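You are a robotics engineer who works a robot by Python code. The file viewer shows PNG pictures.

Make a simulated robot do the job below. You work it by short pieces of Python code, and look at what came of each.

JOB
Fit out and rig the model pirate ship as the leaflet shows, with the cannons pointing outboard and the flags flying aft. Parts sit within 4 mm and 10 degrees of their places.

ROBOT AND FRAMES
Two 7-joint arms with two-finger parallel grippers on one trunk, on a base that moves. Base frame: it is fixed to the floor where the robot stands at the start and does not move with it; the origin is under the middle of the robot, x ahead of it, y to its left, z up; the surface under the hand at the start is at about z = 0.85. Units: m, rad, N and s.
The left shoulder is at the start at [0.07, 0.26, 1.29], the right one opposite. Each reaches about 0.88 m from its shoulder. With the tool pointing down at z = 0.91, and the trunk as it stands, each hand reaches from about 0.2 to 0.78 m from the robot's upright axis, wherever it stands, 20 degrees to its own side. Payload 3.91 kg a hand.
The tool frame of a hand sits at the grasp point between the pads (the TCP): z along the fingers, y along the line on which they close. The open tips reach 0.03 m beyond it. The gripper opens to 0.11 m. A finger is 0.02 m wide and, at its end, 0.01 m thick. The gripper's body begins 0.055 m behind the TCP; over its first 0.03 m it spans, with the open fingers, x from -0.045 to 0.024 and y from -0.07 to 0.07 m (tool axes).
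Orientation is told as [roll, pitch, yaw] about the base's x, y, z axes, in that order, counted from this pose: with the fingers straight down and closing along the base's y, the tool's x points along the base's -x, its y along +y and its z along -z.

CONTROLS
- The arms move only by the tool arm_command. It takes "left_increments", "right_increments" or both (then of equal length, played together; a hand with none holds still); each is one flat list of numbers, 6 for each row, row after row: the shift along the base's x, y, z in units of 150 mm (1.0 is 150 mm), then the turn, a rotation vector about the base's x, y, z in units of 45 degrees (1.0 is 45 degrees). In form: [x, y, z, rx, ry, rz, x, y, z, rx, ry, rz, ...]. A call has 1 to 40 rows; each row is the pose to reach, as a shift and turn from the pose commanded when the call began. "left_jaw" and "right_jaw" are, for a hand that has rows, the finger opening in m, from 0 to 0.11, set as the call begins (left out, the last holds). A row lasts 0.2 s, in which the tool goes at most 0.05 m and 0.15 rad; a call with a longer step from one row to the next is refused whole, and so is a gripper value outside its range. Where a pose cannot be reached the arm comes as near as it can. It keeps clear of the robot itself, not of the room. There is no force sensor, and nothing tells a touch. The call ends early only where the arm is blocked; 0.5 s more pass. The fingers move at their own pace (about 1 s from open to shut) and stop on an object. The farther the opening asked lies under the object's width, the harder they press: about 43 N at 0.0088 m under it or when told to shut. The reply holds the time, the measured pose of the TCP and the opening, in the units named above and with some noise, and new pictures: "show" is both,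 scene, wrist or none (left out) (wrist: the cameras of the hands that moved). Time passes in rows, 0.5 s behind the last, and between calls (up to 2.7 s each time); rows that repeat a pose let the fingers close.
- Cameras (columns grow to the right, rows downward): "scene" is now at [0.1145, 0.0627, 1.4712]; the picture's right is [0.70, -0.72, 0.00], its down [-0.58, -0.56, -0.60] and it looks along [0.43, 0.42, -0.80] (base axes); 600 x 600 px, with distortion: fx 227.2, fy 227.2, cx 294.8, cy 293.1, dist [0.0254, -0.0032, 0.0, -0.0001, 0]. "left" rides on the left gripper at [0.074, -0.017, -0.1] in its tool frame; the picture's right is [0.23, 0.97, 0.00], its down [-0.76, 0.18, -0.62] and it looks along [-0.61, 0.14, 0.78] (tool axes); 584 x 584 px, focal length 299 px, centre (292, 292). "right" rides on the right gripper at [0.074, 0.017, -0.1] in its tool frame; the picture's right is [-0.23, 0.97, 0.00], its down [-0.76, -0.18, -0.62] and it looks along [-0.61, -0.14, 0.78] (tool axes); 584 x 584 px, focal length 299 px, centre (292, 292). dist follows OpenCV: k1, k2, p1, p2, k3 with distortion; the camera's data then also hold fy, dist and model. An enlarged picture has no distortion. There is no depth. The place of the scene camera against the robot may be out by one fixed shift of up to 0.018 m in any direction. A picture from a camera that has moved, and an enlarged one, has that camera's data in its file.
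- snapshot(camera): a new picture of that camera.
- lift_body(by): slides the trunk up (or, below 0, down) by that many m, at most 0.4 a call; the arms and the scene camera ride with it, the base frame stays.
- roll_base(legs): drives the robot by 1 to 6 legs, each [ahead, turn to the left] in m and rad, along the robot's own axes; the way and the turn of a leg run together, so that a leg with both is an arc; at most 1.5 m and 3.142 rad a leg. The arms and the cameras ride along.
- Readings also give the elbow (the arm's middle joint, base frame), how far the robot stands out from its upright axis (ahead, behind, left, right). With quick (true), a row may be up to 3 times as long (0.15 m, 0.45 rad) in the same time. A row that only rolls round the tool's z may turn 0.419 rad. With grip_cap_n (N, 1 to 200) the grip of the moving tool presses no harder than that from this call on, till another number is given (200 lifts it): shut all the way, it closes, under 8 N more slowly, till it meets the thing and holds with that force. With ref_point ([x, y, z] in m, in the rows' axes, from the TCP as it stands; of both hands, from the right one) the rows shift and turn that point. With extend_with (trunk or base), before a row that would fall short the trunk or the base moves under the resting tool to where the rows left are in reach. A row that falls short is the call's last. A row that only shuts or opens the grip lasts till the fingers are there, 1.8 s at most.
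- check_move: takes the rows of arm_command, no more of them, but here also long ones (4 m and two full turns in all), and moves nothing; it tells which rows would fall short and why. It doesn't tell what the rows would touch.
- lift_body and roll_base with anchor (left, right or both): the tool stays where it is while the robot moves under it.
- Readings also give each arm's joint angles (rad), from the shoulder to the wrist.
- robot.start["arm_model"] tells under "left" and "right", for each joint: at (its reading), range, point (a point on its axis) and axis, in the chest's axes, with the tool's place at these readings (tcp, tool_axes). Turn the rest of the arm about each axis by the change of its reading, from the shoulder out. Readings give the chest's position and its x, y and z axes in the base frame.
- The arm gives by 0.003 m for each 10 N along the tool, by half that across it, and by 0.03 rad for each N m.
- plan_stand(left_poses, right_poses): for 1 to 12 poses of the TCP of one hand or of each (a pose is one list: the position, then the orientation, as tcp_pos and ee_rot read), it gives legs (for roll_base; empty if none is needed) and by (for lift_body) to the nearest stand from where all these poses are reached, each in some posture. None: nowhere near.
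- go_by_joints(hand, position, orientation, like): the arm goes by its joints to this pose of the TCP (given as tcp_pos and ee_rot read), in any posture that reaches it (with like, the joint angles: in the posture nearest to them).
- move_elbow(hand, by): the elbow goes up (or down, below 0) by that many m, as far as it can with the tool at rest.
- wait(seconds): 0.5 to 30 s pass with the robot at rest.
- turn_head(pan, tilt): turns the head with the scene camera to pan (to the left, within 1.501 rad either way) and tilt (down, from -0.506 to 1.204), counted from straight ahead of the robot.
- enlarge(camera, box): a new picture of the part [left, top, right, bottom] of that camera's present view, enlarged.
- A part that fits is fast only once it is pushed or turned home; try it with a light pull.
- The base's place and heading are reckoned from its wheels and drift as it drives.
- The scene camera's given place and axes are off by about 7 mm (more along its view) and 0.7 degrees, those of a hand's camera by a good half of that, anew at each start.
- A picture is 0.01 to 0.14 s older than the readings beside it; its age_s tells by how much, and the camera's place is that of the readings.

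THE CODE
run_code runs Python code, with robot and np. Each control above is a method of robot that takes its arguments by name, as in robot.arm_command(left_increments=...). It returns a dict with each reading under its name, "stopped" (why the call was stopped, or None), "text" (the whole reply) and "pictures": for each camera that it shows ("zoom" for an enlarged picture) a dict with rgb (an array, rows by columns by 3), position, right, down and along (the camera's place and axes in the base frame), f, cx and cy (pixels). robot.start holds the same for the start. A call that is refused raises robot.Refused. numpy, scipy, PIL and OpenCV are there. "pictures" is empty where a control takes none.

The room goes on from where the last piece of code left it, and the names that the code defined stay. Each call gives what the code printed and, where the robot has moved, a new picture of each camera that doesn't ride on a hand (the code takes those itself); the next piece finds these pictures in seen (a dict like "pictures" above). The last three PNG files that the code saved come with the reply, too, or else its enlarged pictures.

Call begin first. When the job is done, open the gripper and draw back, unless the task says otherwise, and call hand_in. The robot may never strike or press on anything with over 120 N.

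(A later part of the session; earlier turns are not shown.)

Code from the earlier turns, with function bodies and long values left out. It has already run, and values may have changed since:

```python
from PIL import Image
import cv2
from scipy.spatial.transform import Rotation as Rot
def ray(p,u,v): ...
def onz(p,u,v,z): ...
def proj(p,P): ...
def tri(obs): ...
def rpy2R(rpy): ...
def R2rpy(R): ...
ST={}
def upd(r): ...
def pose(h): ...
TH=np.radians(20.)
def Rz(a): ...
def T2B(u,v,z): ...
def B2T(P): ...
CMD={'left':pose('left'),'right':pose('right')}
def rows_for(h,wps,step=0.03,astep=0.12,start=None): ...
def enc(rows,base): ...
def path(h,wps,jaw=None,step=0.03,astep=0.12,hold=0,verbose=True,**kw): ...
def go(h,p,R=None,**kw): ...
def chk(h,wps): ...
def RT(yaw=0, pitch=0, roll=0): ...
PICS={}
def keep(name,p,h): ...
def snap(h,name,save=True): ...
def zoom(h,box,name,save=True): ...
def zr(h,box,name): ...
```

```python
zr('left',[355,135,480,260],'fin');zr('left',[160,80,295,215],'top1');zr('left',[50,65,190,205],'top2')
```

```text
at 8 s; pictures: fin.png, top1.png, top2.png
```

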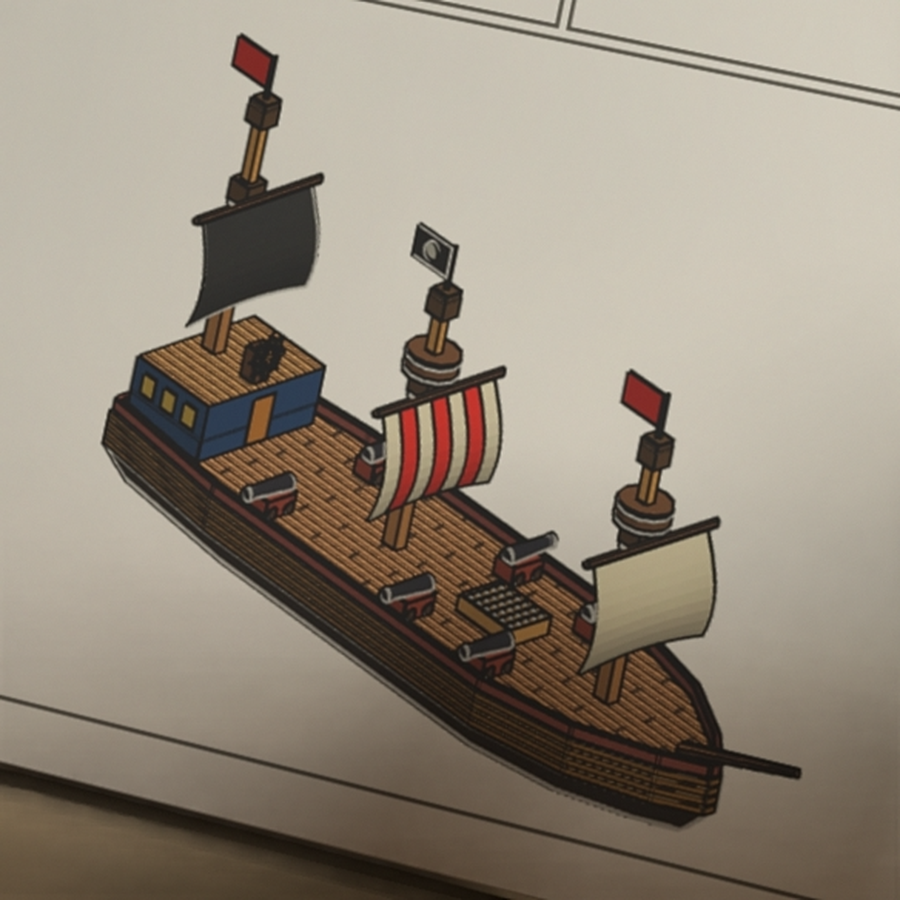

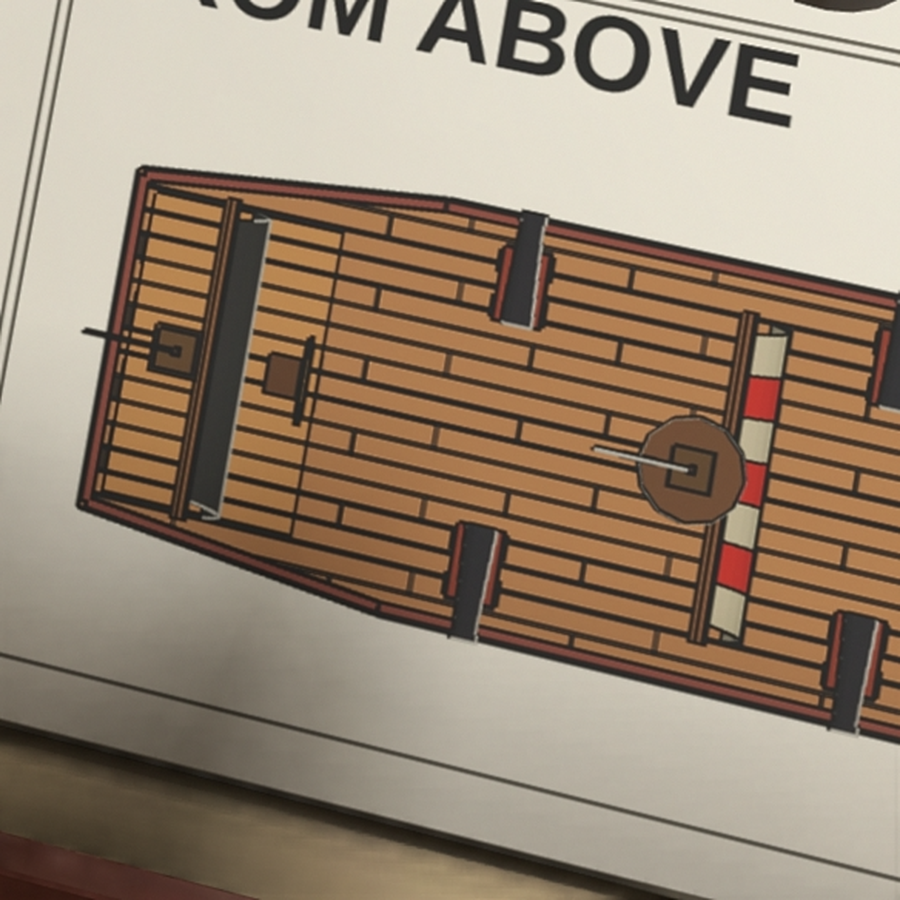

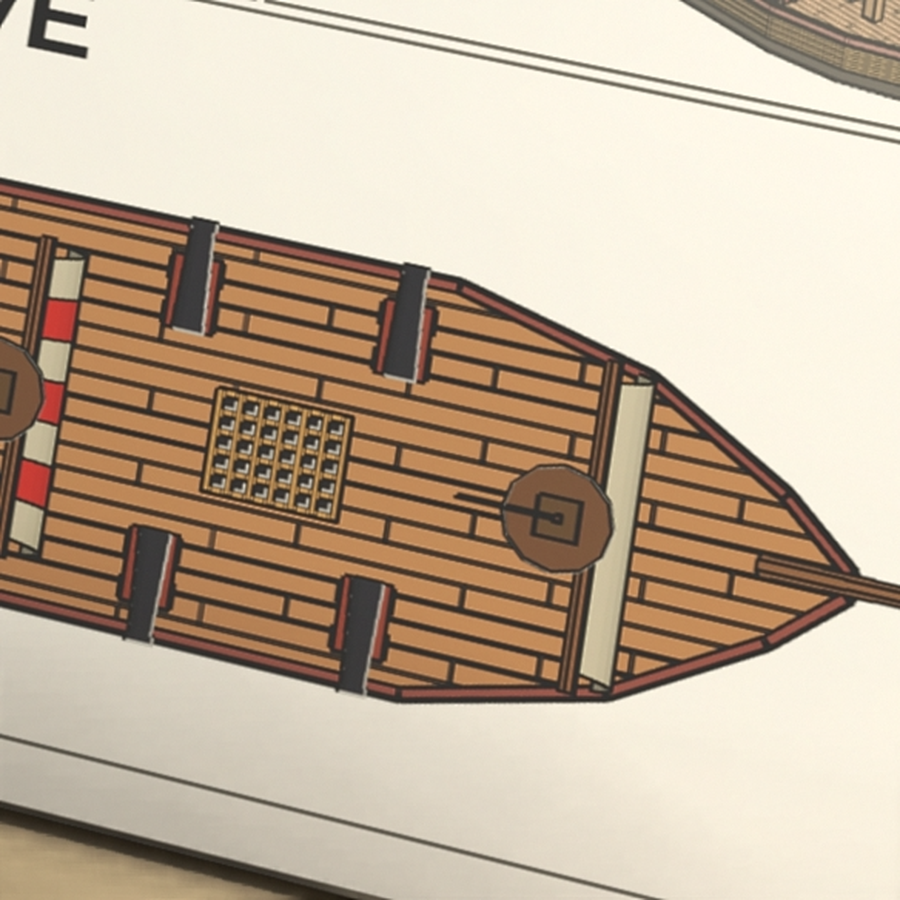

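```python
views=[(0.46,0.49,1.04,0,0,0),(0.45,0.40,1.00,0,0,0),(0.45,0.58,1.00,0,0,0),(0.44,0.52,1.02,30,0,0),(0.44,0.42,1.02,-45,0,0),(0.42,0.42,1.02,-90,0,0),(0.42,0.52,1.00,-90,10,0),(0.41,0.45,1.02,-135,0,0),(0.39,0.49,1.02,-180,0,0),(0.40,0.40,1.00,-180,0,0),(0.41,0.52,1.02,-230,0,0)]
for i,(u,v,z,y,pi,ro) in enumerate(views):
    wp=[(T2B(u,v,z),RT(y,pi,ro))]
    t=chk('left',wp)
    if 'every row' not in t: print(i,t); continue
    r=path('left',wp,hold=3)
    if r.get('bad'): break
    p=snap('left',f'cal{i}',save=False)
    P,R=p['tool']; print('   cam in tool',R.T@(p['position']-P),R.T@p['along'],R.T@p['right'], ST['left_joint angles'])
def mont(names,fn,cols=4,s=400):
    ims=[Image.fromarray(PICS[n]['rgb'] if isinstance(n,str) else n).resize((s,s),Image.LANCZOS) for n in names]
    rows=(len(ims)+cols-1)//cols; M=Image.new('RGB',(cols*s,rows*s))
    for i,im in enumerate(ims): M.paste(im,((i%cols)*s,(i//cols)*s))
    M.save(fn)
mont([n for n in PICS if n.startswith('cal')],'m.png')
```

```text
left at T [0.46   0.4892 1.0388] err mm [ 0.  -0.8 -1.2] rot err [ 0.11 -0.17  0.17] w 0.1099
   cam in tool [ 0.0725 -0.0164 -0.1013] [-0.6077  0.1405  0.7817] [0.2263 0.9741 0.0009] [0.768, 1.824, -0.925, 2.011, -1.365, 0.101, 2.182]
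left at T [0.4496 0.3992 0.9986] err mm [-0.4 -0.8 -1.4] rot err [ 0.11 -0.29  0.05] w 0.1099
   cam in tool [ 0.0713 -0.017  -0.1   ] [-0.6063  0.1421  0.7825] [0.2298 0.9733 0.0013] [0.576, 1.648, -0.75, 2.231, -1.393, -0.059, 2.529]
left at T [0.4476 0.5797 0.9984] err mm [-2.4 -0.3 -1.6] rot err [ 0.   -0.06  0.05] w 0.1099
   cam in tool [ 0.073  -0.0164 -0.101 ] [-0.6084  0.1435  0.7806] [ 0.2287  0.9736 -0.0008] [0.517, 1.922, -1.1, 1.766, -0.972, 0.195, 1.911]
left at T [0.4407 0.5206 1.0201] err mm [0.7 0.6 0.1] rot err [ 0.08  0.31 -0.15] w 0.1099
   cam in tool [ 0.0724 -0.0171 -0.1001] [-0.6066  0.1428  0.7821] [0.2297 0.9732 0.0004] [0.583, 1.927, -1.007, 1.981, -1.103, 0.12, 2.62]
left at T [0.441  0.4197 1.0191] err mm [ 1.  -0.3 -0.9] rot err [-0.04  0.04 -0.15] w 0.1099
   cam in tool [ 0.074  -0.0173 -0.0992] [-0.6077  0.1402  0.7817] [0.2261 0.974  0.0012] [0.428, 1.794, -0.679, 2.243, -1.257, 0.012, 1.688]
left at T [0.4205 0.4217 1.0178] err mm [ 0.5  1.7 -2.2] rot err [-0.23  0.17 -0.02] w 0.1099
   cam in tool [ 0.0727 -0.0167 -0.1007] [-0.6054  0.1421  0.7832] [ 0.2269  0.974  -0.0014] [0.431, 1.854, -0.749, 2.304, -1.176, -0.003, 0.922]
left at T [0.4198 0.5209 0.9987] err mm [-0.2  0.9 -1.3] rot err [-0.03 -0.11 -0.09] w 0.1099
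   cam in tool [ 0.0726 -0.0154 -0.1003] [-0.6057  0.141   0.7832] [0.2269 0.9739 0.0003] [0.401, 1.929, -0.958, 2.117, -1.061, -0.112, 0.67]
left at T [0.4104 0.4501 1.0187] err mm [ 0.4  0.1 -1.3] rot err [-0.04  0.04 -0.16] w 0.1099
   cam in tool [ 0.0736 -0.0171 -0.1005] [-0.6084  0.1403  0.7812] [0.2249 0.9743 0.0001] [0.426, 1.957, -0.883, 2.265, -1.025, 0.014, 0.016]
left at T [0.3924 0.4904 1.0189] err mm [ 2.4  0.4 -1.1] rot err [-0.06  0.29 -0.26] w 0.1099
   cam in tool [ 0.0741 -0.0183 -0.1009] [-0.6062  0.1415  0.7826] [ 0.2255  0.9743 -0.0014] [0.456, 2.056, -1.059, 2.208, -0.885, 0.056, -0.923]
left at T [0.3999 0.4    1.0006] err mm [-0.1  0.   0.6] rot err [-0.06  0.17 -0.26] w 0.1099
   cam in tool [ 0.0733 -0.0173 -0.1006] [-0.6075  0.1435  0.7812] [ 0.2286  0.9734 -0.001 ] [0.379, 1.824, -0.759, 2.393, -1.147, -0.096, -0.562]
left at T [0.4091 0.5225 1.0192] err mm [-0.9  2.5 -0.8] rot err [-0.23  0.18  0.11] w 0.1099
   cam in tool [ 0.0747 -0.0171 -0.0996] [-0.6067  0.1409  0.7823] [0.2275 0.9737 0.0011] [0.436, 2.046, -1.063, 2.072, -0.873, 0.129, -1.89]
at 29 s; pictures: scene, m.png
```

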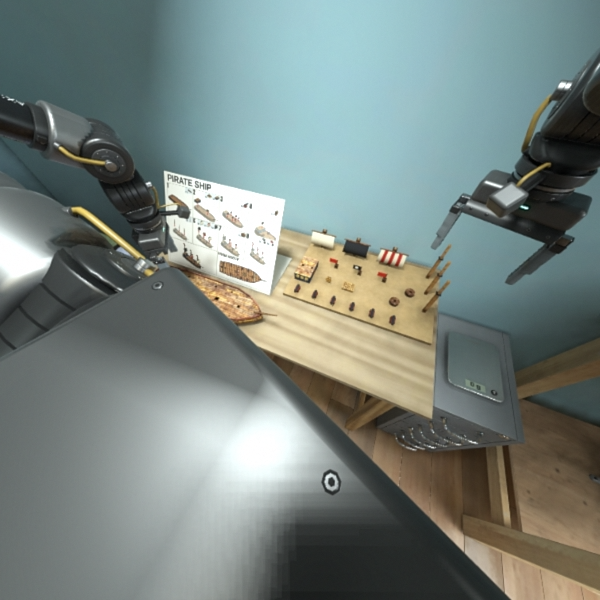

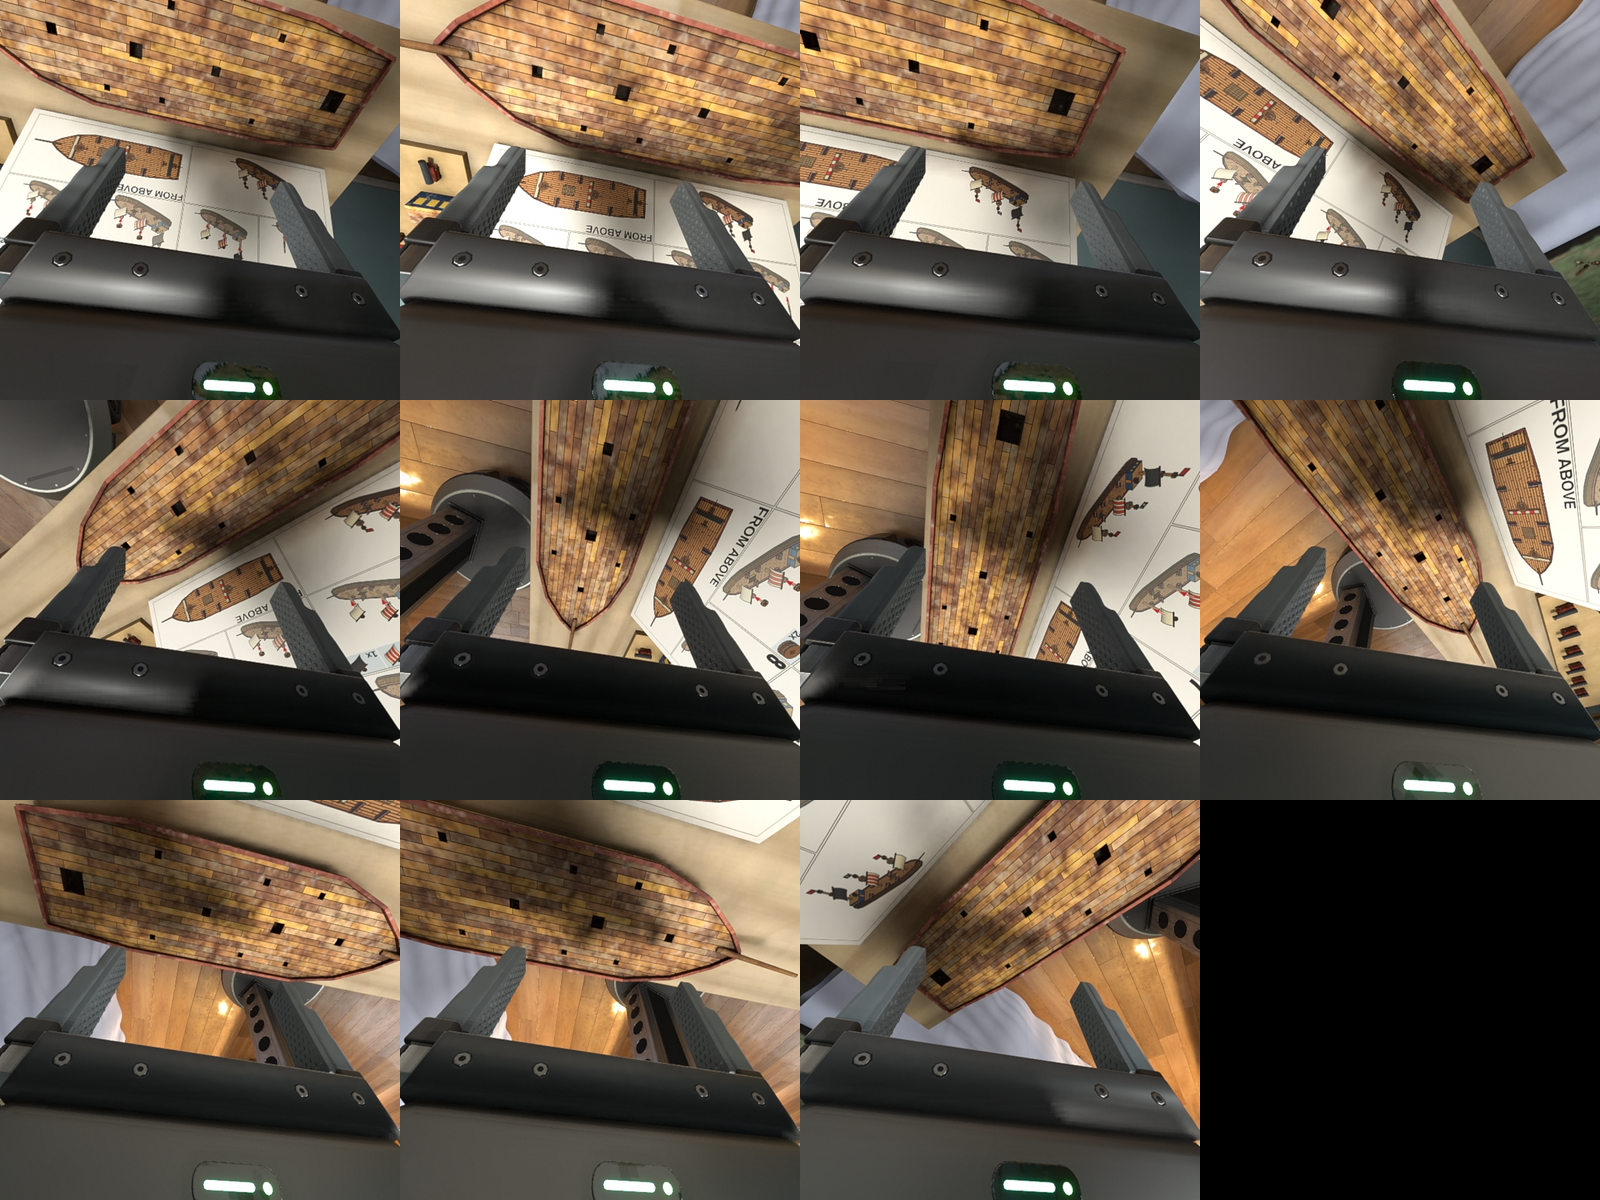

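```python
def camR(p): 
    M=np.c_[p['right'],p['down'],p['along']]; U,_,V=np.linalg.svd(M); return U@V
for i,(u,v,z,y,pi,ro) in enumerate(views):
    p=PICS[f'cal{i}']; P,R=T2B(u,v,z),RT(y,pi,ro)
    print(i,R.T@(p['position']-P)*1000,R.T@p['along'],R.T@p['right'])
def ortho(p,z,u0,u1,v0,v1,res=0.0004):
    # image: right = -v, down = -u (as seen by robot from above)
    vs=np.arange(v1,v0,-res); us=np.arange(u1,u0,-res)
    V,U=np.meshgrid(vs,us); P=np.c_[U.ravel(),V.ravel(),np.full(U.size,z)]@Rz(TH).T
    q=proj(p,P).astype(np.float32)
    bad=((P-p['position'])@p['along'])<0; q[bad]=-10
    return cv2.remap(p['rgb'],q[:,0].reshape(U.shape),q[:,1].reshape(U.shape),cv2.INTER_CUBIC)
print(B2T(tri([(PICS['cal0'],215*1.46,71*1.46),(PICS['cal8'],206*1.46,112*1.46),(PICS['cal5'],208*1.46,49*1.46)])[0]))
ims=[ortho(PICS[f'cal{i}'],0.90,0.33,0.51,0.22,0.72,0.0006) for i in (0,1,5,8,9,10)]
Image.fromarray(np.vstack([np.hstack(ims[0:2]),np.hstack(ims[2:4]),np.hstack(ims[4:6])])).save('m.png')
```

```text
0 [ 72.7  -17.68 -99.8 ] [-0.6096  0.1439  0.7796] [ 0.2292  0.9734 -0.0004]
1 [ 72.099  -18.1196 -98.2   ] [-0.61    0.1443  0.7792] [0.2307 0.9731 0.0005]
2 [ 75.4032 -16.8581 -99.3   ] [-0.609   0.1441  0.78  ] [ 0.2296  0.9733 -0.0006]
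3 [  71.1622  -17.1373 -100.4   ] [-0.6039  0.1444  0.7839] [ 0.2271  0.9739 -0.0044]
4 [ 73.0931 -16.4958 -98.3   ] [-0.608   0.1378  0.7818] [0.2235 0.9746 0.0022]
5 [ 74.8273 -15.8882 -98.3   ] [-0.6085  0.1396  0.7812] [0.2266 0.9741 0.0024]
6 [ 73.3753 -15.7192 -98.7589] [-0.6062  0.1419  0.7825] [ 0.2257  0.9742 -0.0017]
7 [ 74.1184 -16.6485 -99.1   ] [-0.6095  0.1386  0.7806] [0.2222 0.975  0.0003]
8 [ 77.0564 -18.4187 -99.4   ] [-0.6108  0.1395  0.7794] [ 0.2212  0.9753 -0.0012]
9 [  73.608   -17.0689 -101.    ] [-0.6105  0.1415  0.7792] [ 0.2242  0.9745 -0.0013]
10 [ 72.0079 -18.6317 -98.8   ] [-0.6057  0.146   0.7822] [ 0.2295  0.9733 -0.004 ]
[0.4111 0.4901 0.9108]
at 29 s; pictures: m.png
```

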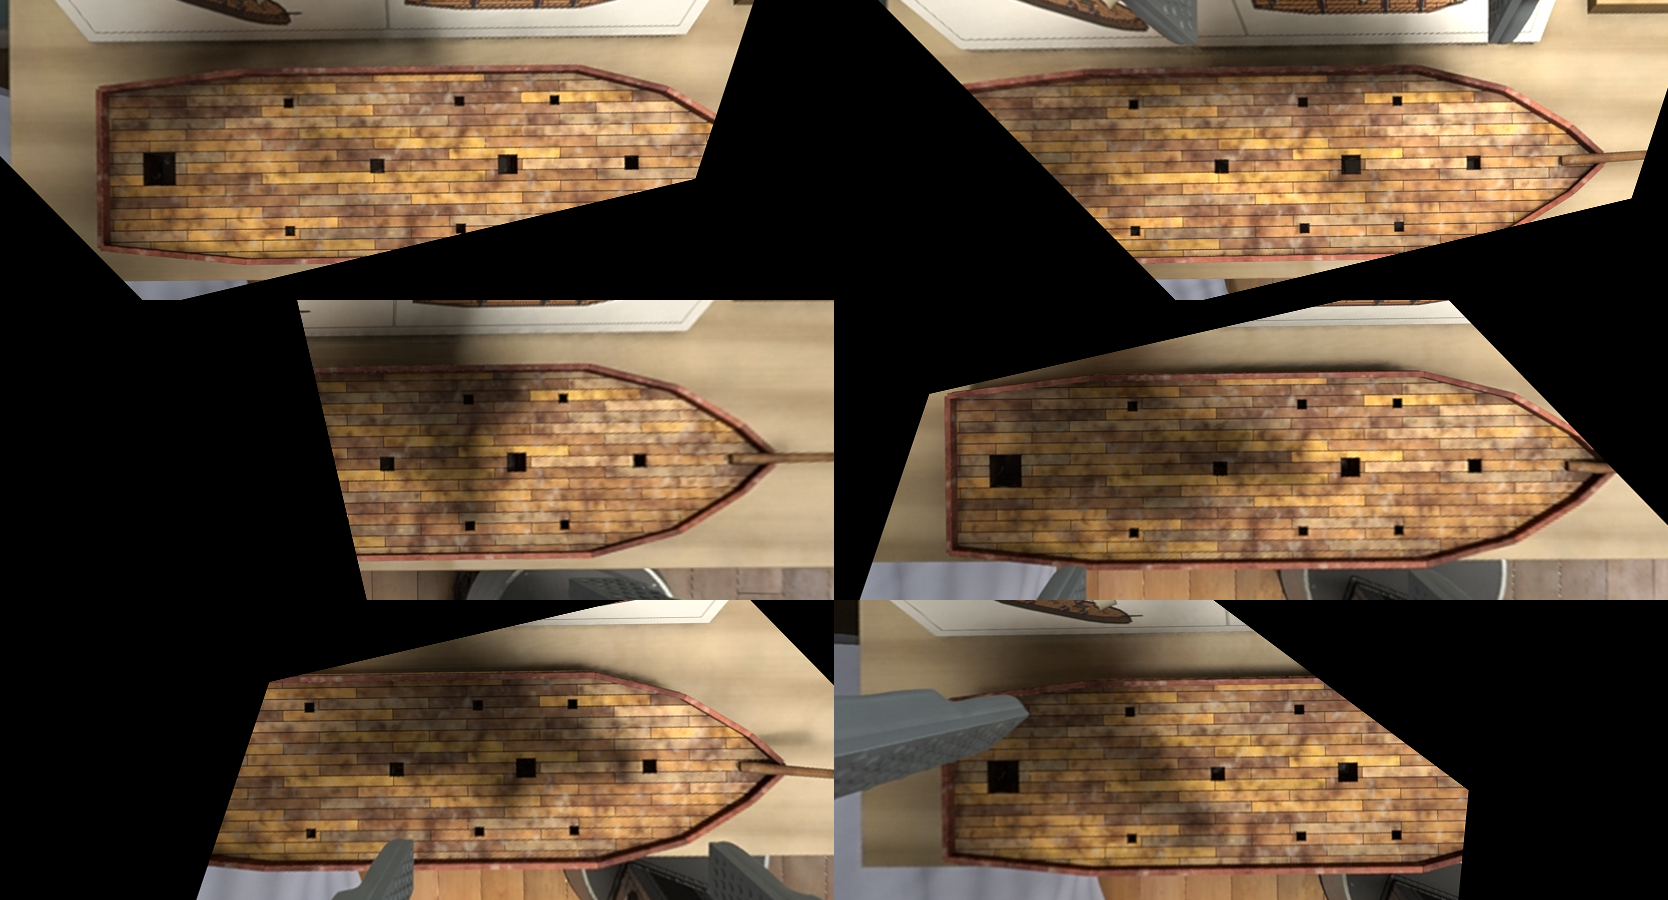

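```python
from scipy.optimize import least_squares
from scipy import ndimage as ndi
def gray(im): return np.log(im.astype(np.float32).mean(2)+12)
def hp(g,s=6): return (cv2.GaussianBlur(g,(0,0),0.8)-cv2.GaussianBlur(g,(0,0),s)).astype(np.float32)
def fingermask(q):
    # True where pixel is likely covered by the open left gripper
    poly1=np.array([[0,330],[60,300],[110,235],[165,205],[192,212],[192,262],[150,340],[420,375],[388,290],[405,258],[430,260],[530,395],[584,470],[584,584],[0,584]],np.float32)
    return np.array([cv2.pointPolygonTest(poly1,(float(a),float(b)),False)>=0 for a,b in q])
def patch(p,c,z,half,res):
    return ortho(p,z,c[0]-half,c[0]+half+1e-9,c[1]-half,c[1]+half+1e-9,res)
def vis(p,c,z,half):
    P=np.array([T2B(c[0]+a,c[1]+b,z) for a in(-half,0,half) for b in(-half,0,half)])
    q=proj(p,P)
    if ((P-p['position'])@p['along']).min()<0.03: return False
    return q.min()>1 and q.max()<582 and not fingermask(q).any()
def subpix(m):
    _,mx,_,(x,y)=cv2.minMaxLoc(m)
    if x in(0,m.shape[1]-1) or y in(0,m.shape[0]-1): return None
    dx=(m[y,x-1]-m[y,x+1])/(2*(m[y,x-1]-2*m[y,x]+m[y,x+1])); dy=(m[y-1,x]-m[y+1,x])/(2*(m[y-1,x]-2*m[y,x]+m[y+1,x]))
    return x+dx,y+dy,mx
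def track(pics,centers,z,half=0.009,srch=0.006,res=0.0003,thr=0.7):
    obs=[];pts=[]
    for c in centers:
        ok=[i for i,p in enumerate(pics) if vis(p,c,z,half+srch*0.5)]
        if len(ok)<3: continue
        X=T2B(c[0],c[1],z)
        ref=min(ok,key=lambda i:np.linalg.norm(pics[i]['position']-X))
        Tm=hp(gray(patch(pics[ref],c,z,half+srch,res)))
        n=int(round(srch/res)); Tm=Tm[n:-n,n:-n]
        o=[]
        for i in ok:
            I=hp(gray(patch(pics[i],c,z,half+srch,res)))
            s=subpix(cv2.matchTemplate(I,Tm,cv2.TM_CCOEFF_NORMED))
            if s is None or s[2]<thr: continue
            q=proj(pics[i],T2B(c[0]-(s[1]-n)*res,c[1]-(s[0]-n)*res,z))[0]
            o.append((i,len(pts),q[0],q[1]))
        if len(o)>=3: obs+=o; pts.append(X)
    return np.array(obs),np.array(pts)
cal=[PICS[f'cal{i}'] for i in range(11)]
cents=[(u,v) for u in np.arange(0.372,0.452,0.013) for v in np.arange(0.33,0.64,0.015)]
obs,pts=track(cal,cents,0.903)
print(obs.shape,pts.shape,np.bincount(obs[:,0].astype(int)))
def reproj(Cs,Rs,X,obs,f=299.,c=(292,292)):
    i=obs[:,0].astype(int);j=obs[:,1].astype(int)
    d=np.einsum('nji,nj->ni',Rs[i],X[j]-Cs[i])
    return (np.c_[c[0]+f*d[:,0]/d[:,2],c[1]+f*d[:,1]/d[:,2]]-obs[:,2:4])
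def solve_mount(Cs0,Rs0,obs,pts):
    def f(x):
        dR=Rot.from_rotvec(x[3:6]).as_matrix()
        X=np.c_[x[7:].reshape(-1,2),np.full(len(pts),x[6])]
        return reproj(Cs0+Rs0@x[:3],Rs0@dR,X,obs).ravel()
    s=least_squares(f,np.r_[np.zeros(6),pts[0,2],pts[:,:2].ravel()],loss='soft_l1',f_scale=0.5,x_scale='jac')
    e=f(s.x).reshape(-1,2)
    print('mount',s.x[:3]*1000,np.degrees(s.x[3:6]),'z',s.x[6],'rms',np.sqrt((e**2).sum(1).mean()),'med',np.median(np.linalg.norm(e,axis=1)))
    print([np.round(e[obs[:,0]==i].mean(0),2).tolist() for i in range(len(Cs0))])
    return s.x
Cs=np.array([p['position'] for p in cal]);Rs=np.array([camR(p) for p in cal])
x1=solve_mount(Cs,Rs,obs,pts)
Mc=np.array([0.0733,-0.017,-0.1003]); MR=Rot.from_matrix(np.array([p['tool'][1].T@camR(p) for p in cal])).mean().as_matrix()
x2=solve_mount(np.array([p['tool'][0]+p['tool'][1]@Mc for p in cal]),np.array([p['tool'][1]@MR for p in cal]),obs,pts)
x3=solve_mount(np.array([T2B(*v[:3])+RT(*v[3:])@Mc for v in views]),np.array([RT(*v[3:])@MR for v in views]),obs,pts)
```

```text
(706, 4) (136, 3) [68 87 60 70 48 50 16 82 94 76 55]
mount [-6.1275 -4.3613  1.1632] [-0.2875  1.0867  0.3157] z 0.8938228747926764 rms 4.967686540338104 med 2.067755263101059
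[[0.77, 0.09], [0.07, -0.12], [2.45, 0.13], [1.32, 2.49], [-1.3, 1.03], [-1.07, 0.91], [-1.32, -0.53], [0.31, 0.75], [2.42, 0.56], [-0.59, -1.32], [-0.16, -2.35]]
mount [-6.0455 -3.1433  4.3794] [0.4561 0.8774 0.5   ] z 0.8908368059630981 rms 5.361361491622836 med 2.0011061280561226
[[1.06, 0.6], [-0.42, 0.22], [3.28, 0.23], [1.83, 2.08], [-2.41, -1.71], [-1.03, 1.11], [0.08, -0.12], [-0.06, 1.28], [2.22, -0.11], [0.06, 0.01], [0.68, -4.47]]
mount [-5.8502 -0.006  -0.8161] [0.243  0.7226 0.7705] z 0.8994161180178927 rms 5.287276772519378 med 2.600670476436843
[[-0.27, 0.98], [-1.13, 0.48], [2.72, -2.56], [2.26, 3.85], [-2.16, 0.43], [-0.53, -0.44], [0.59, -0.62], [0.6, 1.11], [2.65, -2.56], [-0.66, 1.4], [-0.13, -1.71]]
at 29 s; pictures: none, as the robot has not moved
```

```python
H0={'cab':(0.409,0.622,0.020),'main':(0.411,0.491,0.0085),'hatch':(0.412,0.412,0.012),'fore':(0.413,0.338,0.0085),
'p3':(0.448,0.544,0.006),'p2':(0.449,0.441,0.006),'p1':(0.450,0.383,0.006),'s3':(0.372,0.543,0.006),'s2':(0.373,0.440,0.006),'s1':(0.374,0.382,0.006)}
def hole_center(p,c,z,size,srch=0.008,res=0.0001,dbg=None):
    half=size/2+srch
    im=patch(p,c,z,half,res).astype(np.float32); g=np.log(im[...,0]+25)
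    gx=cv2.Sobel(g,cv2.CV_32F,1,0,ksize=3); gy=cv2.Sobel(g,cv2.CV_32F,0,1,ksize=3)
    n=int(round(size/res))
    b=cv2.boxFilter(g,-1,(n,n)); m=n//2+15
    _,_,(x,y),_=cv2.minMaxLoc(b[m:-m,m:-m]); x+=m;y+=m
    lin=im[...,0]; k=int(n*0.3)
    def edge(prof,c0,sg):
        d=np.gradient(ndi.gaussian_filter1d(prof,2))*sg; e=c0+sg*n//2; lo=max(e-12,0);hi=min(e+13,len(d))
        j=lo+np.argmax(d[lo:hi]); w=np.clip(d[max(j-6,0):j+7]-d[j]*0.4,0,None); return (w*np.arange(max(j-6,0),max(j-6,0)+len(w))).sum()/w.sum()
    px=lin[y-k:y+k].mean(0); py=lin[:,x-k:x+k].mean(1)
    x0,x1,y0,y1=edge(px,x,-1),edge(px,x,1),edge(py,y,-1),edge(py,y,1)
    return np.array([c[0]+half-(y0+y1)/2*res,c[1]+half-(x0+x1)/2*res]),((y1-y0)*res,(x1-x0)*res)
ob=[];names=list(H0)
for j,n in enumerate(names):
    c=H0[n]
    for i,p in enumerate(cal):
        if vis(p,c,0.9,c[2]/2+0.003):
            cc,sz=hole_center(p,c,0.9,c[2]); q=proj(p,T2B(cc[0],cc[1],0.9))[0]; ob.append((i,j,*q))
            if n in('main','hatch','cab','s2'): print(n,i,np.round(cc*1000,1),np.round(np.array(sz)*1000,1))
ob=np.array(ob); hp0=np.array([T2B(H0[n][0],H0[n][1],0.9) for n in names])
x1=solve_mount(Cs,Rs,ob,hp0)
x2=solve_mount(np.array([p['tool'][0]+p['tool'][1]@Mc for p in cal]),np.array([p['tool'][1]@MR for p in cal]),ob,hp0)
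x3=solve_mount(np.array([T2B(*v[:3])+RT(*v[3:])@Mc for v in views]),np.array([RT(*v[3:])@MR for v in views]),ob,hp0)
```

```text
cab 0 [409.  624.6] [20.3 19.4]
cab 2 [407.9 627.6] [20.1 19.3]
cab 3 [406.3 624.9] [19.9 19. ]
cab 8 [407.6 617.4] [20.  19.2]
main 0 [410.7 493.9] [8.6 8.5]
main 1 [410.4 487.7] [8.4 8.3]
main 2 [409.8 498.8] [8.4 8.1]
main 3 [408.3 495.1] [8.5 8.4]
main 4 [411.6 489.1] [8.5 8.5]
main 5 [411.9 488. ] [8.5 8.5]
main 6 [412.9 491.3] [8.3 8.1]
main 7 [410.3 486.5] [8.4 8.5]
main 8 [409.1 488.6] [8.4 8.5]
code16:14: RuntimeWarning: invalid value encountered in scalar divide
  j=lo+np.argmax(d[lo:hi]); w=np.clip(d[max(j-6,0):j+7]-d[j]*0.4,0,None); return (w*np.arange(max(j-6,0),max(j-6,0)+len(w))).sum()/w.sum()
main 9 [408.6   nan] [8.4 nan]
main 10 [405.9 490. ] [8.3 8.3]
hatch 0 [411.7 415.7] [11.7 11.7]
hatch 1 [411.5 410.1] [11.7 11.7]
hatch 4 [412.6 411.3] [11.6 11.6]
hatch 5 [412.9 410.4] [11.5 11.6]
hatch 6 [413.9 413.9] [11.3 11. ]
hatch 7 [411.3 408.3] [11.3 11.5]
hatch 8 [409.9 410.5] [11.4 11.5]
hatch 9 [409.5 404.7] [11.6 11.8]
hatch 10 [407.  411.9] [11.5 11.8]
s2 1 [373.3 437.9] [5.8 5.8]
s2 4 [374.4 439.2] [5.8 5.8]
s2 5 [374.7 438.2] [5.6 5.7]
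s2 6 [375.8 441.9] [5.5 5. ]
s2 7 [372.8 436.6] [5.4 5.6]
s2 8 [371.5 438.7] [5.4 5.5]
s2 9 [371.3 432.6] [5.6 5.7]
s2 10 [368.5 439.9] [5.4 5.6]
Traceback (most recent call last):
  File "code16", line 26, in <module>
    x1=solve_mount(Cs,Rs,ob,hp0)
  File "code15", line 53, in solve_mount
    s=least_squares(f,np.r_[np.zeros(6),pts[0,2],pts[:,:2].ravel()],loss='soft_l1',f_scale=0.5,x_scale='jac')
ValueError: Residuals are not finite in the initial point.
at 29 s; pictures: none, as the robot has not moved
```

```python
ob=ob[np.isfinite(ob).all(1)]
x1=solve_mount(Cs,Rs,ob,hp0)
x2=solve_mount(np.array([p['tool'][0]+p['tool'][1]@Mc for p in cal]),np.array([p['tool'][1]@MR for p in cal]),ob,hp0)
x3=solve_mount(np.array([T2B(*v[:3])+RT(*v[3:])@Mc for v in views]),np.array([RT(*v[3:])@MR for v in views]),ob,hp0)
```

```text
mount [ -2.2646 -10.3901   3.4747] [-0.3154 -0.1308 -0.202 ] z 0.8780920948368753 rms 1.254817970536915 med 0.8253938957370666
[[-0.24, -0.0], [0.55, -0.31], [1.5, 0.41], [-0.46, -0.43], [0.39, 0.33], [-0.11, 1.02], [-1.67, -0.18], [0.31, -0.98], [0.2, 1.66], [0.21, -0.34], [-0.79, -0.32]]
mount [-2.3052 -5.874   3.0454] [ 0.334  -0.2067 -0.1401] z 0.8813376575544212 rms 1.5829032353909454 med 0.6308782728601469
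[[0.02, 0.46], [0.14, 0.36], [1.92, 0.28], [-0.19, -0.75], [-0.37, -2.45], [0.1, 0.79], [-0.21, 0.06], [-0.09, -0.68], [-0.04, 0.37], [0.4, 0.26], [0.18, -3.18]]
mount [-2.7027 -7.9831  2.7009] [-0.1274 -0.2333  0.0768] z 0.8835570797712042 rms 1.626197264473324 med 0.7769667016174864
[[-1.25, 0.67], [-0.18, 0.3], [0.57, -3.3], [0.52, 0.2], [-0.32, -0.59], [0.22, -0.56], [0.15, 0.03], [0.07, -0.11], [0.8, -1.01], [0.13, 3.05], [-0.1, 0.65]]
at 29 s; pictures: none, as the robot has not moved
```

```python
views2=[(0.40,0.47,1.00,-200,15,0),(0.40,0.47,1.00,-160,0,25),(0.41,0.47,0.98,-110,25,0),(0.41,0.50,0.99,-90,-20,0),(0.42,0.47,1.00,-90,0,-25),(0.42,0.47,1.00,-60,0,25),(0.42,0.47,0.98,0,25,0),(0.43,0.50,0.98,0,10,25),(0.43,0.46,0.98,0,10,-25),(0.43,0.49,0.96,0,0,0)]
for i,(u,v,z,y,pi,ro) in enumerate(views2):
    wp=[(T2B(u,v,z),RT(y,pi,ro))]
    t=chk('left',wp)
    if 'every row' not in t: print(i,t); continue
    r=path('left',wp,hold=3)
    if r.get('bad'): break
    p=snap('left',f'cal{i+11}',save=False); p['cmd']=CMD['left']; p['q']=ST['left_joint angles']
for i,v in enumerate(views): PICS[f'cal{i}']['cmd']=(T2B(*v[:3]),RT(*v[3:]))
mont([n for n in PICS if n.startswith('cal') and int(n[3:])>10],'m.png')
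```

```text
left at T [0.4015 0.4698 0.9972] err mm [ 1.5 -0.2 -2.8] rot err [-0.08  0.26 -0.02] w 0.1099
left at T [0.4012 0.4692 0.999 ] err mm [ 1.2 -0.8 -1. ] rot err [ 0.11  0.1  -0.15] w 0.1099
left at T [0.4113 0.4701 0.9801] err mm [1.3 0.1 0.1] rot err [-0.09 -0.02 -0.21] w 0.1099
left at T [0.4127 0.4997 0.9899] err mm [ 2.7 -0.3 -0.1] rot err [ 0.    0.11 -0.4 ] w 0.1099
left at T [0.4212 0.4693 0.9993] err mm [ 1.2 -0.7 -0.7] rot err [-0.17  0.1  -0.3 ] w 0.1099
left at T [0.4204 0.4689 1.0002] err mm [ 0.4 -1.1  0.2] rot err [ 0.22  0.08 -0.16] w 0.1099
left at T [0.4205 0.4692 0.9804] err mm [ 0.5 -0.8  0.4] rot err [-0.1  -0.02 -0.01] w 0.1099
left at T [0.4319 0.5014 0.9782] err mm [ 1.9  1.4 -1.8] rot err [-0.08 -0.15  0.07] w 0.1099
left at T [0.4296 0.459  0.9781] err mm [-0.4 -1.  -1.9] rot err [-0.09 -0.26  0.01] w 0.1099
left at T [0.4313 0.4897 0.9587] err mm [ 1.3 -0.3 -1.3] rot err [-0.11 -0.17  0.11] w 0.1099
at 51 s; pictures: scene, m.png
```

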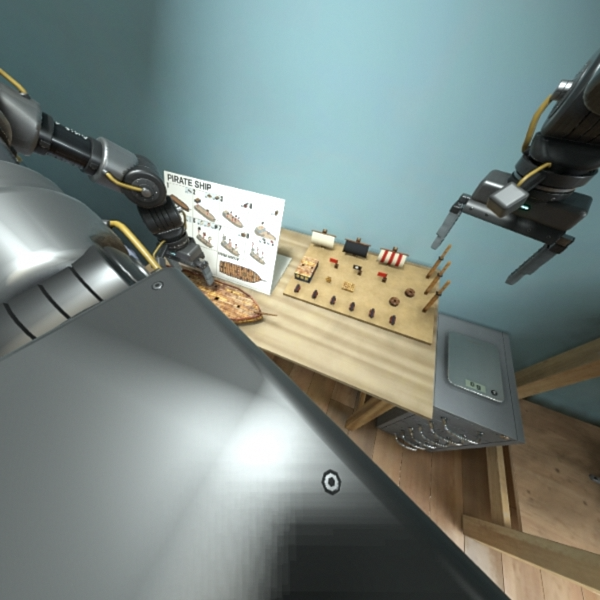

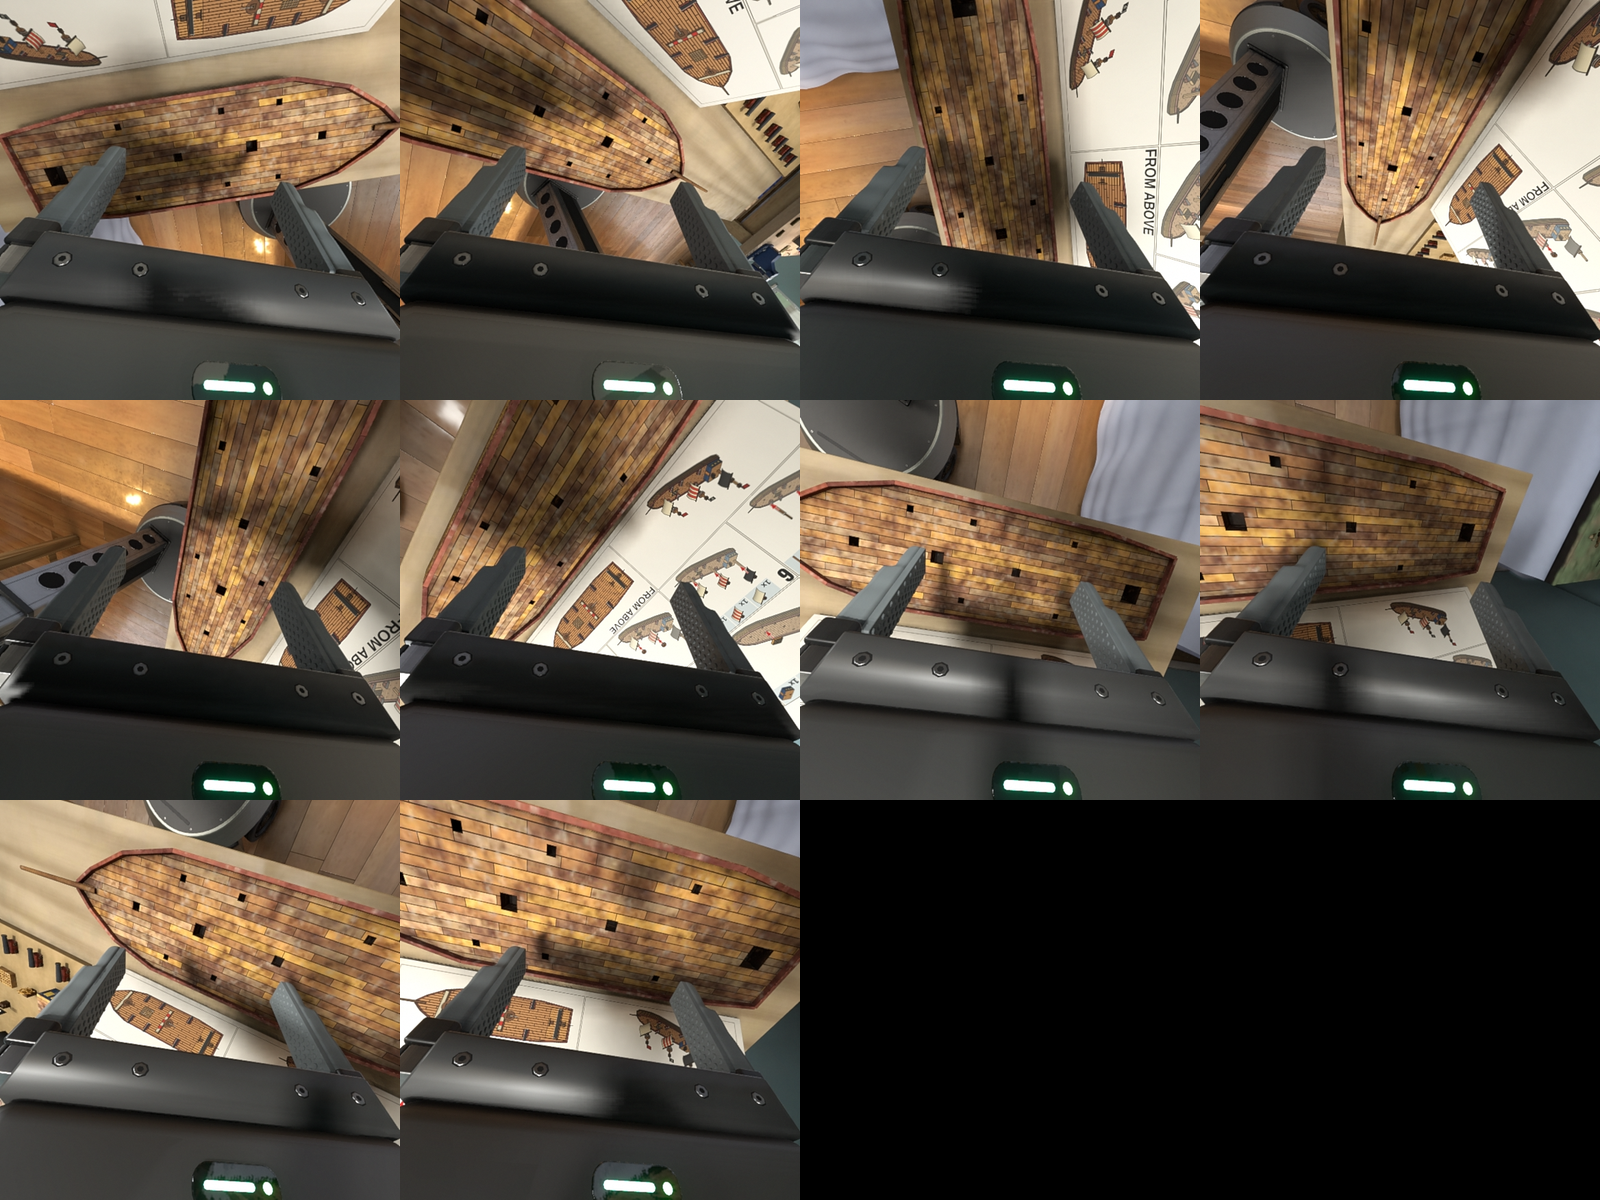

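```python
from scipy.sparse import lil_matrix
cal=[PICS[f'cal{i}'] for i in range(21)]
def withpose(p,C,R):
    q=dict(p); q['position']=np.array(C); q['right'],q['down'],q['along']=R[:,0].copy(),R[:,1].copy(),R[:,2].copy(); return q
Cs=np.array([p['position'] for p in cal]);Rs=np.array([camR(p) for p in cal])
def bundle(Cs0,Rs0,obs,pts,Ci,Ri,sp=0.001,sr=0.002,spx=0.2,free_f=False):
    n=len(Cs0);m=len(pts)
    def unpack(x):
        c=x[10:10+6*n].reshape(n,6); X=np.c_[x[10+6*n:].reshape(-1,2),np.full(m,x[6])]
        return Ci+c[:,:3]*1e-3,Ri@Rot.from_rotvec(c[:,3:]*1e-3).as_matrix(),X
    def f(x):
        C,R,X=unpack(x); dR=Rot.from_rotvec(x[3:6]).as_matrix()
        e=reproj(C,R,X,obs,299+x[7],(292+x[8],292+x[9])).ravel()/spx
        e=np.sign(e)*np.sqrt(4*np.log1p(e*e/4))
        return np.r_[e,((C-Cs0-Rs0@x[:3])/sp).ravel(),(Rot.from_matrix(np.transpose(Rs0@dR,(0,2,1))@R).as_rotvec()/sr).ravel(),x[7:10]*(0.01 if free_f else 1e3)]
    x0=np.r_[np.zeros(6),pts[0,2],0,0,0,np.zeros(6*n),pts[:,:2].ravel()]
    s=least_squares(f,x0,x_scale='jac',method='trf',max_nfev=60)
    C,R,X=unpack(s.x); x=s.x
    e=np.linalg.norm(reproj(C,R,X,obs,299+x[7],(292+x[8],292+x[9])),axis=1)
    print('mount',x[:3]*1000,np.degrees(x[3:6]),'z',x[6],'f,c',x[7:10],'med',np.median(e),'>1px',(e>1).mean())
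    return C,R,X,x
z0=0.887
cur=[withpose(p,C+R@np.array([-.002,-.005,-.001]),R) for p,C,R in zip(cal,Cs,Rs)]
ob=[]
for j,n in enumerate(names):
    c=H0[n]
    for i,p in enumerate(cur):
        if vis(p,c,z0,c[2]/2+0.004):
            cc,sz=hole_center(p,c,z0,c[2],srch=0.010); q=proj(p,T2B(cc[0],cc[1],z0))[0]; ob.append((i,j,*q))
ob=np.array(ob);ob=ob[np.isfinite(ob).all(1)]
hp0=np.array([T2B(H0[n][0],H0[n][1],z0) for n in names])
C1,R1,X1,xx=bundle(Cs,Rs,ob,hp0,Cs,Rs,spx=0.4)
print(B2T(X1))
cur=[withpose(p,C,R) for p,C,R in zip(cal,C1,R1)]
cents=[(u,v) for u in np.arange(0.372,0.452,0.013) for v in np.arange(0.33,0.64,0.02)]
obs,pts=track(cur,cents,xx[6],srch=0.003)
print(obs.shape,np.bincount(obs[:,0].astype(int)))
C2,R2,X2,xx=bundle(Cs,Rs,obs,pts,C1,R1)
_=bundle(Cs,Rs,obs,X2,C2,R2,free_f=True)
```

```text
mount [-1.6416 -4.9922 -1.3753] [-0.031  -0.3076 -0.1627] z 0.8856725254036901 f,c [ 0. -0. -0.] med 0.061866305975116095 >1px 0.0
[[0.4068 0.6271 0.8857]
 [0.4086 0.4905 0.8857]
 [0.4097 0.4082 0.8857]
 [0.4108 0.3298 0.8857]
 [0.4481 0.5462 0.8857]
 [0.4495 0.4388 0.8857]
 [0.4503 0.3786 0.8857]
 [0.3677 0.5451 0.8857]
 [0.3692 0.4378 0.8857]
 [0.37   0.3775 0.8857]]
(1649, 4) [ 98  90  72  74  73  66  80  76 110  85  85  77  76  74  78  83  47  70  73  72  90]
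mount [-1.7084 -4.8562 -1.2216] [-0.0089 -0.2854 -0.1781] z 0.8859544064896409 f,c [ 0.     -0.0001 -0.    ] med 0.04531451325028609 >1px 0.001212856276531231
mount [-1.9803 -5.0226 -0.9921] [ 0.0538 -0.3018 -0.2136] z 0.8858687427274167 f,c [ 0.0796 -0.5111 -0.3887] med 0.036410095065226696 >1px 0.001212856276531231
at 51 s; pictures: none, as the robot has not moved
```

```python
for p in PICS.values():
    if not p.get('hp'): p['cx']-=0.5;p['cy']-=0.5;p['hp']=True
def keep(name,p,h):
    p=dict(p); p['hand']=h; p['cx']-=0.5;p['cy']-=0.5;p['hp']=True
    if h in('left','right'): p['tool']=pose(h); p['cmd']=CMD[h]; p['q']=ST[h+'_joint angles']
    p['odo']=list(ST['robot x, y, heading']); PICS[name]=p; return p
obs_=obs.copy(); obs_[:,2:]+=0.5
C2,R2,X2,xx=bundle(Cs,Rs,obs_,X2,C2,R2)
ZD=xx[6]
cur=[withpose(p,C,R) for p,C,R in zip(cal,C2,R2)]
HC={}
for n in names:
    c=H0[n]; c=B2T(X1[names.index(n)]); sz0=H0[n][2]*1.05
    L=[np.r_[hole_center(p,c,ZD,sz0,srch=0.004)] for p in cur if vis(p,c,ZD,sz0/2+0.004)]
    L=np.array(L); HC[n]=np.nanmedian(L,0); print(n,HC[n]*1000,np.nanstd(L,0)*1000,len(L))
# tool pose from cam pose
def fitmount(key):
    Ps=np.array([p[key][0] for p in cal]);Rt=np.array([p[key][1] for p in cal])
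    MR=Rot.from_matrix(np.transpose(Rt,(0,2,1))@R2).mean().as_matrix()
    Mc=np.einsum('nji,nj->ni',Rt,C2-Ps).mean(0)
    Rtt=R2@MR.T; Pt=C2-Rtt@Mc
    e=B2T(Pt-Ps)*1000; er=np.degrees(B2T(Rot.from_matrix(Rtt@np.transpose(Rt,(0,2,1))).as_rotvec()))
    print(key,Mc,'std',e.std(0),er.std(0),'mean',e.mean(0),er.mean(0)); return Mc,MR,e,er
a1=fitmount('tool');a2=fitmount('cmd')
dR=Rot.from_rotvec(xx[3:6]).as_matrix()
print('campose std',(B2T(C2-Cs-Rs@xx[:3])*1000).std(0),np.degrees(Rot.from_matrix(R2@np.transpose(Rs@dR,(0,2,1))).as_rotvec()).std(0))
print(np.round(np.c_[a1[2],a1[3],a2[2],a2[3]],2))
```

```text
mount [-1.9764 -5.0545 -0.8869] [ 0.071 -0.301 -0.213] z 0.8858428291724957 f,c [-0. -0.  0.] med 0.0364032153509132 >1px 0.001212856276531231
cab [406.6395 626.6583  21.1813  20.2326] [0.0306 0.0284 0.0452 0.0884] 6
main [408.5633 490.3789   8.9259   8.8822] [0.0207 0.0296 0.0831 0.1074] 21
hatch [409.7238 408.2456  12.1483  12.2511] [0.0313 0.0467 0.1563 0.2585] 17
fore [410.8933 330.0585   8.669    8.4255] [0.0281 0.1127 0.1457 0.4545] 12
p3 [447.8739 546.0511   6.0431   6.0002] [0.0235 0.0238 0.1187 0.145 ] 17
p2 [449.4133 438.8595   6.0601   6.0351] [0.0181 0.0608 0.1214 0.1723] 20
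p1 [450.2535 378.7843   5.8516   5.6693] [0.0222 0.0617 0.1253 0.497 ] 15
s3 [367.6949 544.8972   6.0561   6.087 ] [0.0181 0.0271 0.1317 0.1105] 18
s2 [369.2504 437.7415   5.945    6.0076] [0.0309 0.0312 0.182  0.2302] 18
s1 [370.1071 377.586    5.8133   5.7877] [0.0377 0.0497 0.207  0.3624] 13
tool [ 0.0771 -0.0202 -0.0978] std [0.6303 0.638  0.6757] [0.0594 0.0493 0.0568] mean [ 0.5087  0.025  -0.0415] [ 0.0041 -0.0044  0.0008]
cmd [ 0.0773 -0.02   -0.0967] std [0.8492 0.5708 0.5562] [0.115  0.1305 0.1394] mean [ 1.0923  0.0219 -0.0478] [-0.0096  0.0418  0.0023]
campose std [0.5889 0.5753 0.4477] [0.0445 0.0302 0.0676]
[[ 1.17  0.33  0.49 -0.04 -0.06 -0.02  1.19 -0.65  0.27  0.06 -0.14  0.23]
 [ 1.63  0.52  0.01 -0.03  0.01  0.08  1.25 -0.43 -0.4   0.07 -0.19  0.22]
 [ 0.93  0.55  0.72 -0.01 -0.08 -0.   -1.45  0.07  0.1  -0.03 -0.05  0.14]
 [ 0.76 -0.04 -0.53 -0.04 -0.03  0.03  1.54  0.39  0.56 -0.01  0.35 -0.04]
 [-0.19  0.25 -0.58 -0.03 -0.01 -0.03  0.73 -0.16 -0.5  -0.02  0.1  -0.1 ]
 [ 0.85 -1.2   0.8   0.12 -0.08 -0.03  1.21  0.54 -0.42 -0.02  0.1   0.04]
 [ 0.88 -0.12 -0.39 -0.02  0.1  -0.05  0.54  0.67 -0.71  0.03 -0.01 -0.06]
 [ 0.76  0.01 -0.41 -0.05  0.03 -0.07  1.07  0.2  -0.73 -0.02  0.02 -0.15]
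 [ 0.11 -0.15  0.72 -0.05 -0.01  0.    2.52  0.36  0.6  -0.09  0.19 -0.17]
 [ 0.1   0.04 -0.09 -0.04  0.04  0.09  0.07  0.21  1.49 -0.09  0.12 -0.08]
 [ 1.75 -1.18 -0.3   0.02 -0.05 -0.04  0.94  1.39 -0.12 -0.27  0.07  0.16]
 [ 1.22  0.28  1.08 -0.03  0.05 -0.08  2.55  0.3  -0.76 -0.15  0.23 -0.01]
 [ 0.2   0.92 -0.49  0.   -0.07 -0.    1.21  0.62 -0.65  0.13 -0.01 -0.03]
 [-0.22 -0.01 -0.69  0.17  0.04  0.13  0.8  -0.26  0.31  0.16 -0.03  0.01]
 [-0.64  0.61 -0.7  -0.07  0.02  0.02  1.93  0.66  0.11  0.02  0.17 -0.3 ]
 [ 0.46  0.12 -0.7   0.05 -0.01  0.09  1.98 -0.52 -0.45 -0.01  0.1  -0.17]
 [ 0.62  1.   -1.29  0.06 -0.07 -0.04  0.56 -0.37 -0.25  0.3   0.04 -0.09]
 [ 0.2   0.55 -0.66  0.06  0.03  0.03  1.12 -0.42  0.64 -0.02  0.1   0.1 ]
 [-0.42 -1.49  0.65  0.02 -0.01 -0.07  1.64 -0.62 -0.32 -0.05 -0.11  0.11]
 [ 0.57 -0.3   1.04  0.01  0.04  0.01  0.32 -0.96  0.07 -0.09 -0.1   0.07]
 [-0.05 -0.15  0.47  0.02  0.01 -0.02  1.23 -0.56  0.16 -0.11 -0.07  0.18]]
at 51 s; pictures: none, as the robot has not moved
```

```python
MC={'left':np.array([0.0772,-0.0202,-0.0976])}; MRR={'left':a1[1]}
r=go('left',T2B(0.42,0.40,1.15),RT(0))
r=upd(robot.turn_head(pan=-0.5,tilt=0.6)); Image.fromarray(r['pictures']['scene']['rgb']).save('a.png')
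r=upd(robot.turn_head(pan=0.35,tilt=0.8))
```

```text
left at T [0.4192 0.4022 1.1505] err mm [-0.8  2.2  0.5] rot err [ 0.   -0.06  0.11] w 0.1099
at 57 s; pictures: scene, a.png
```

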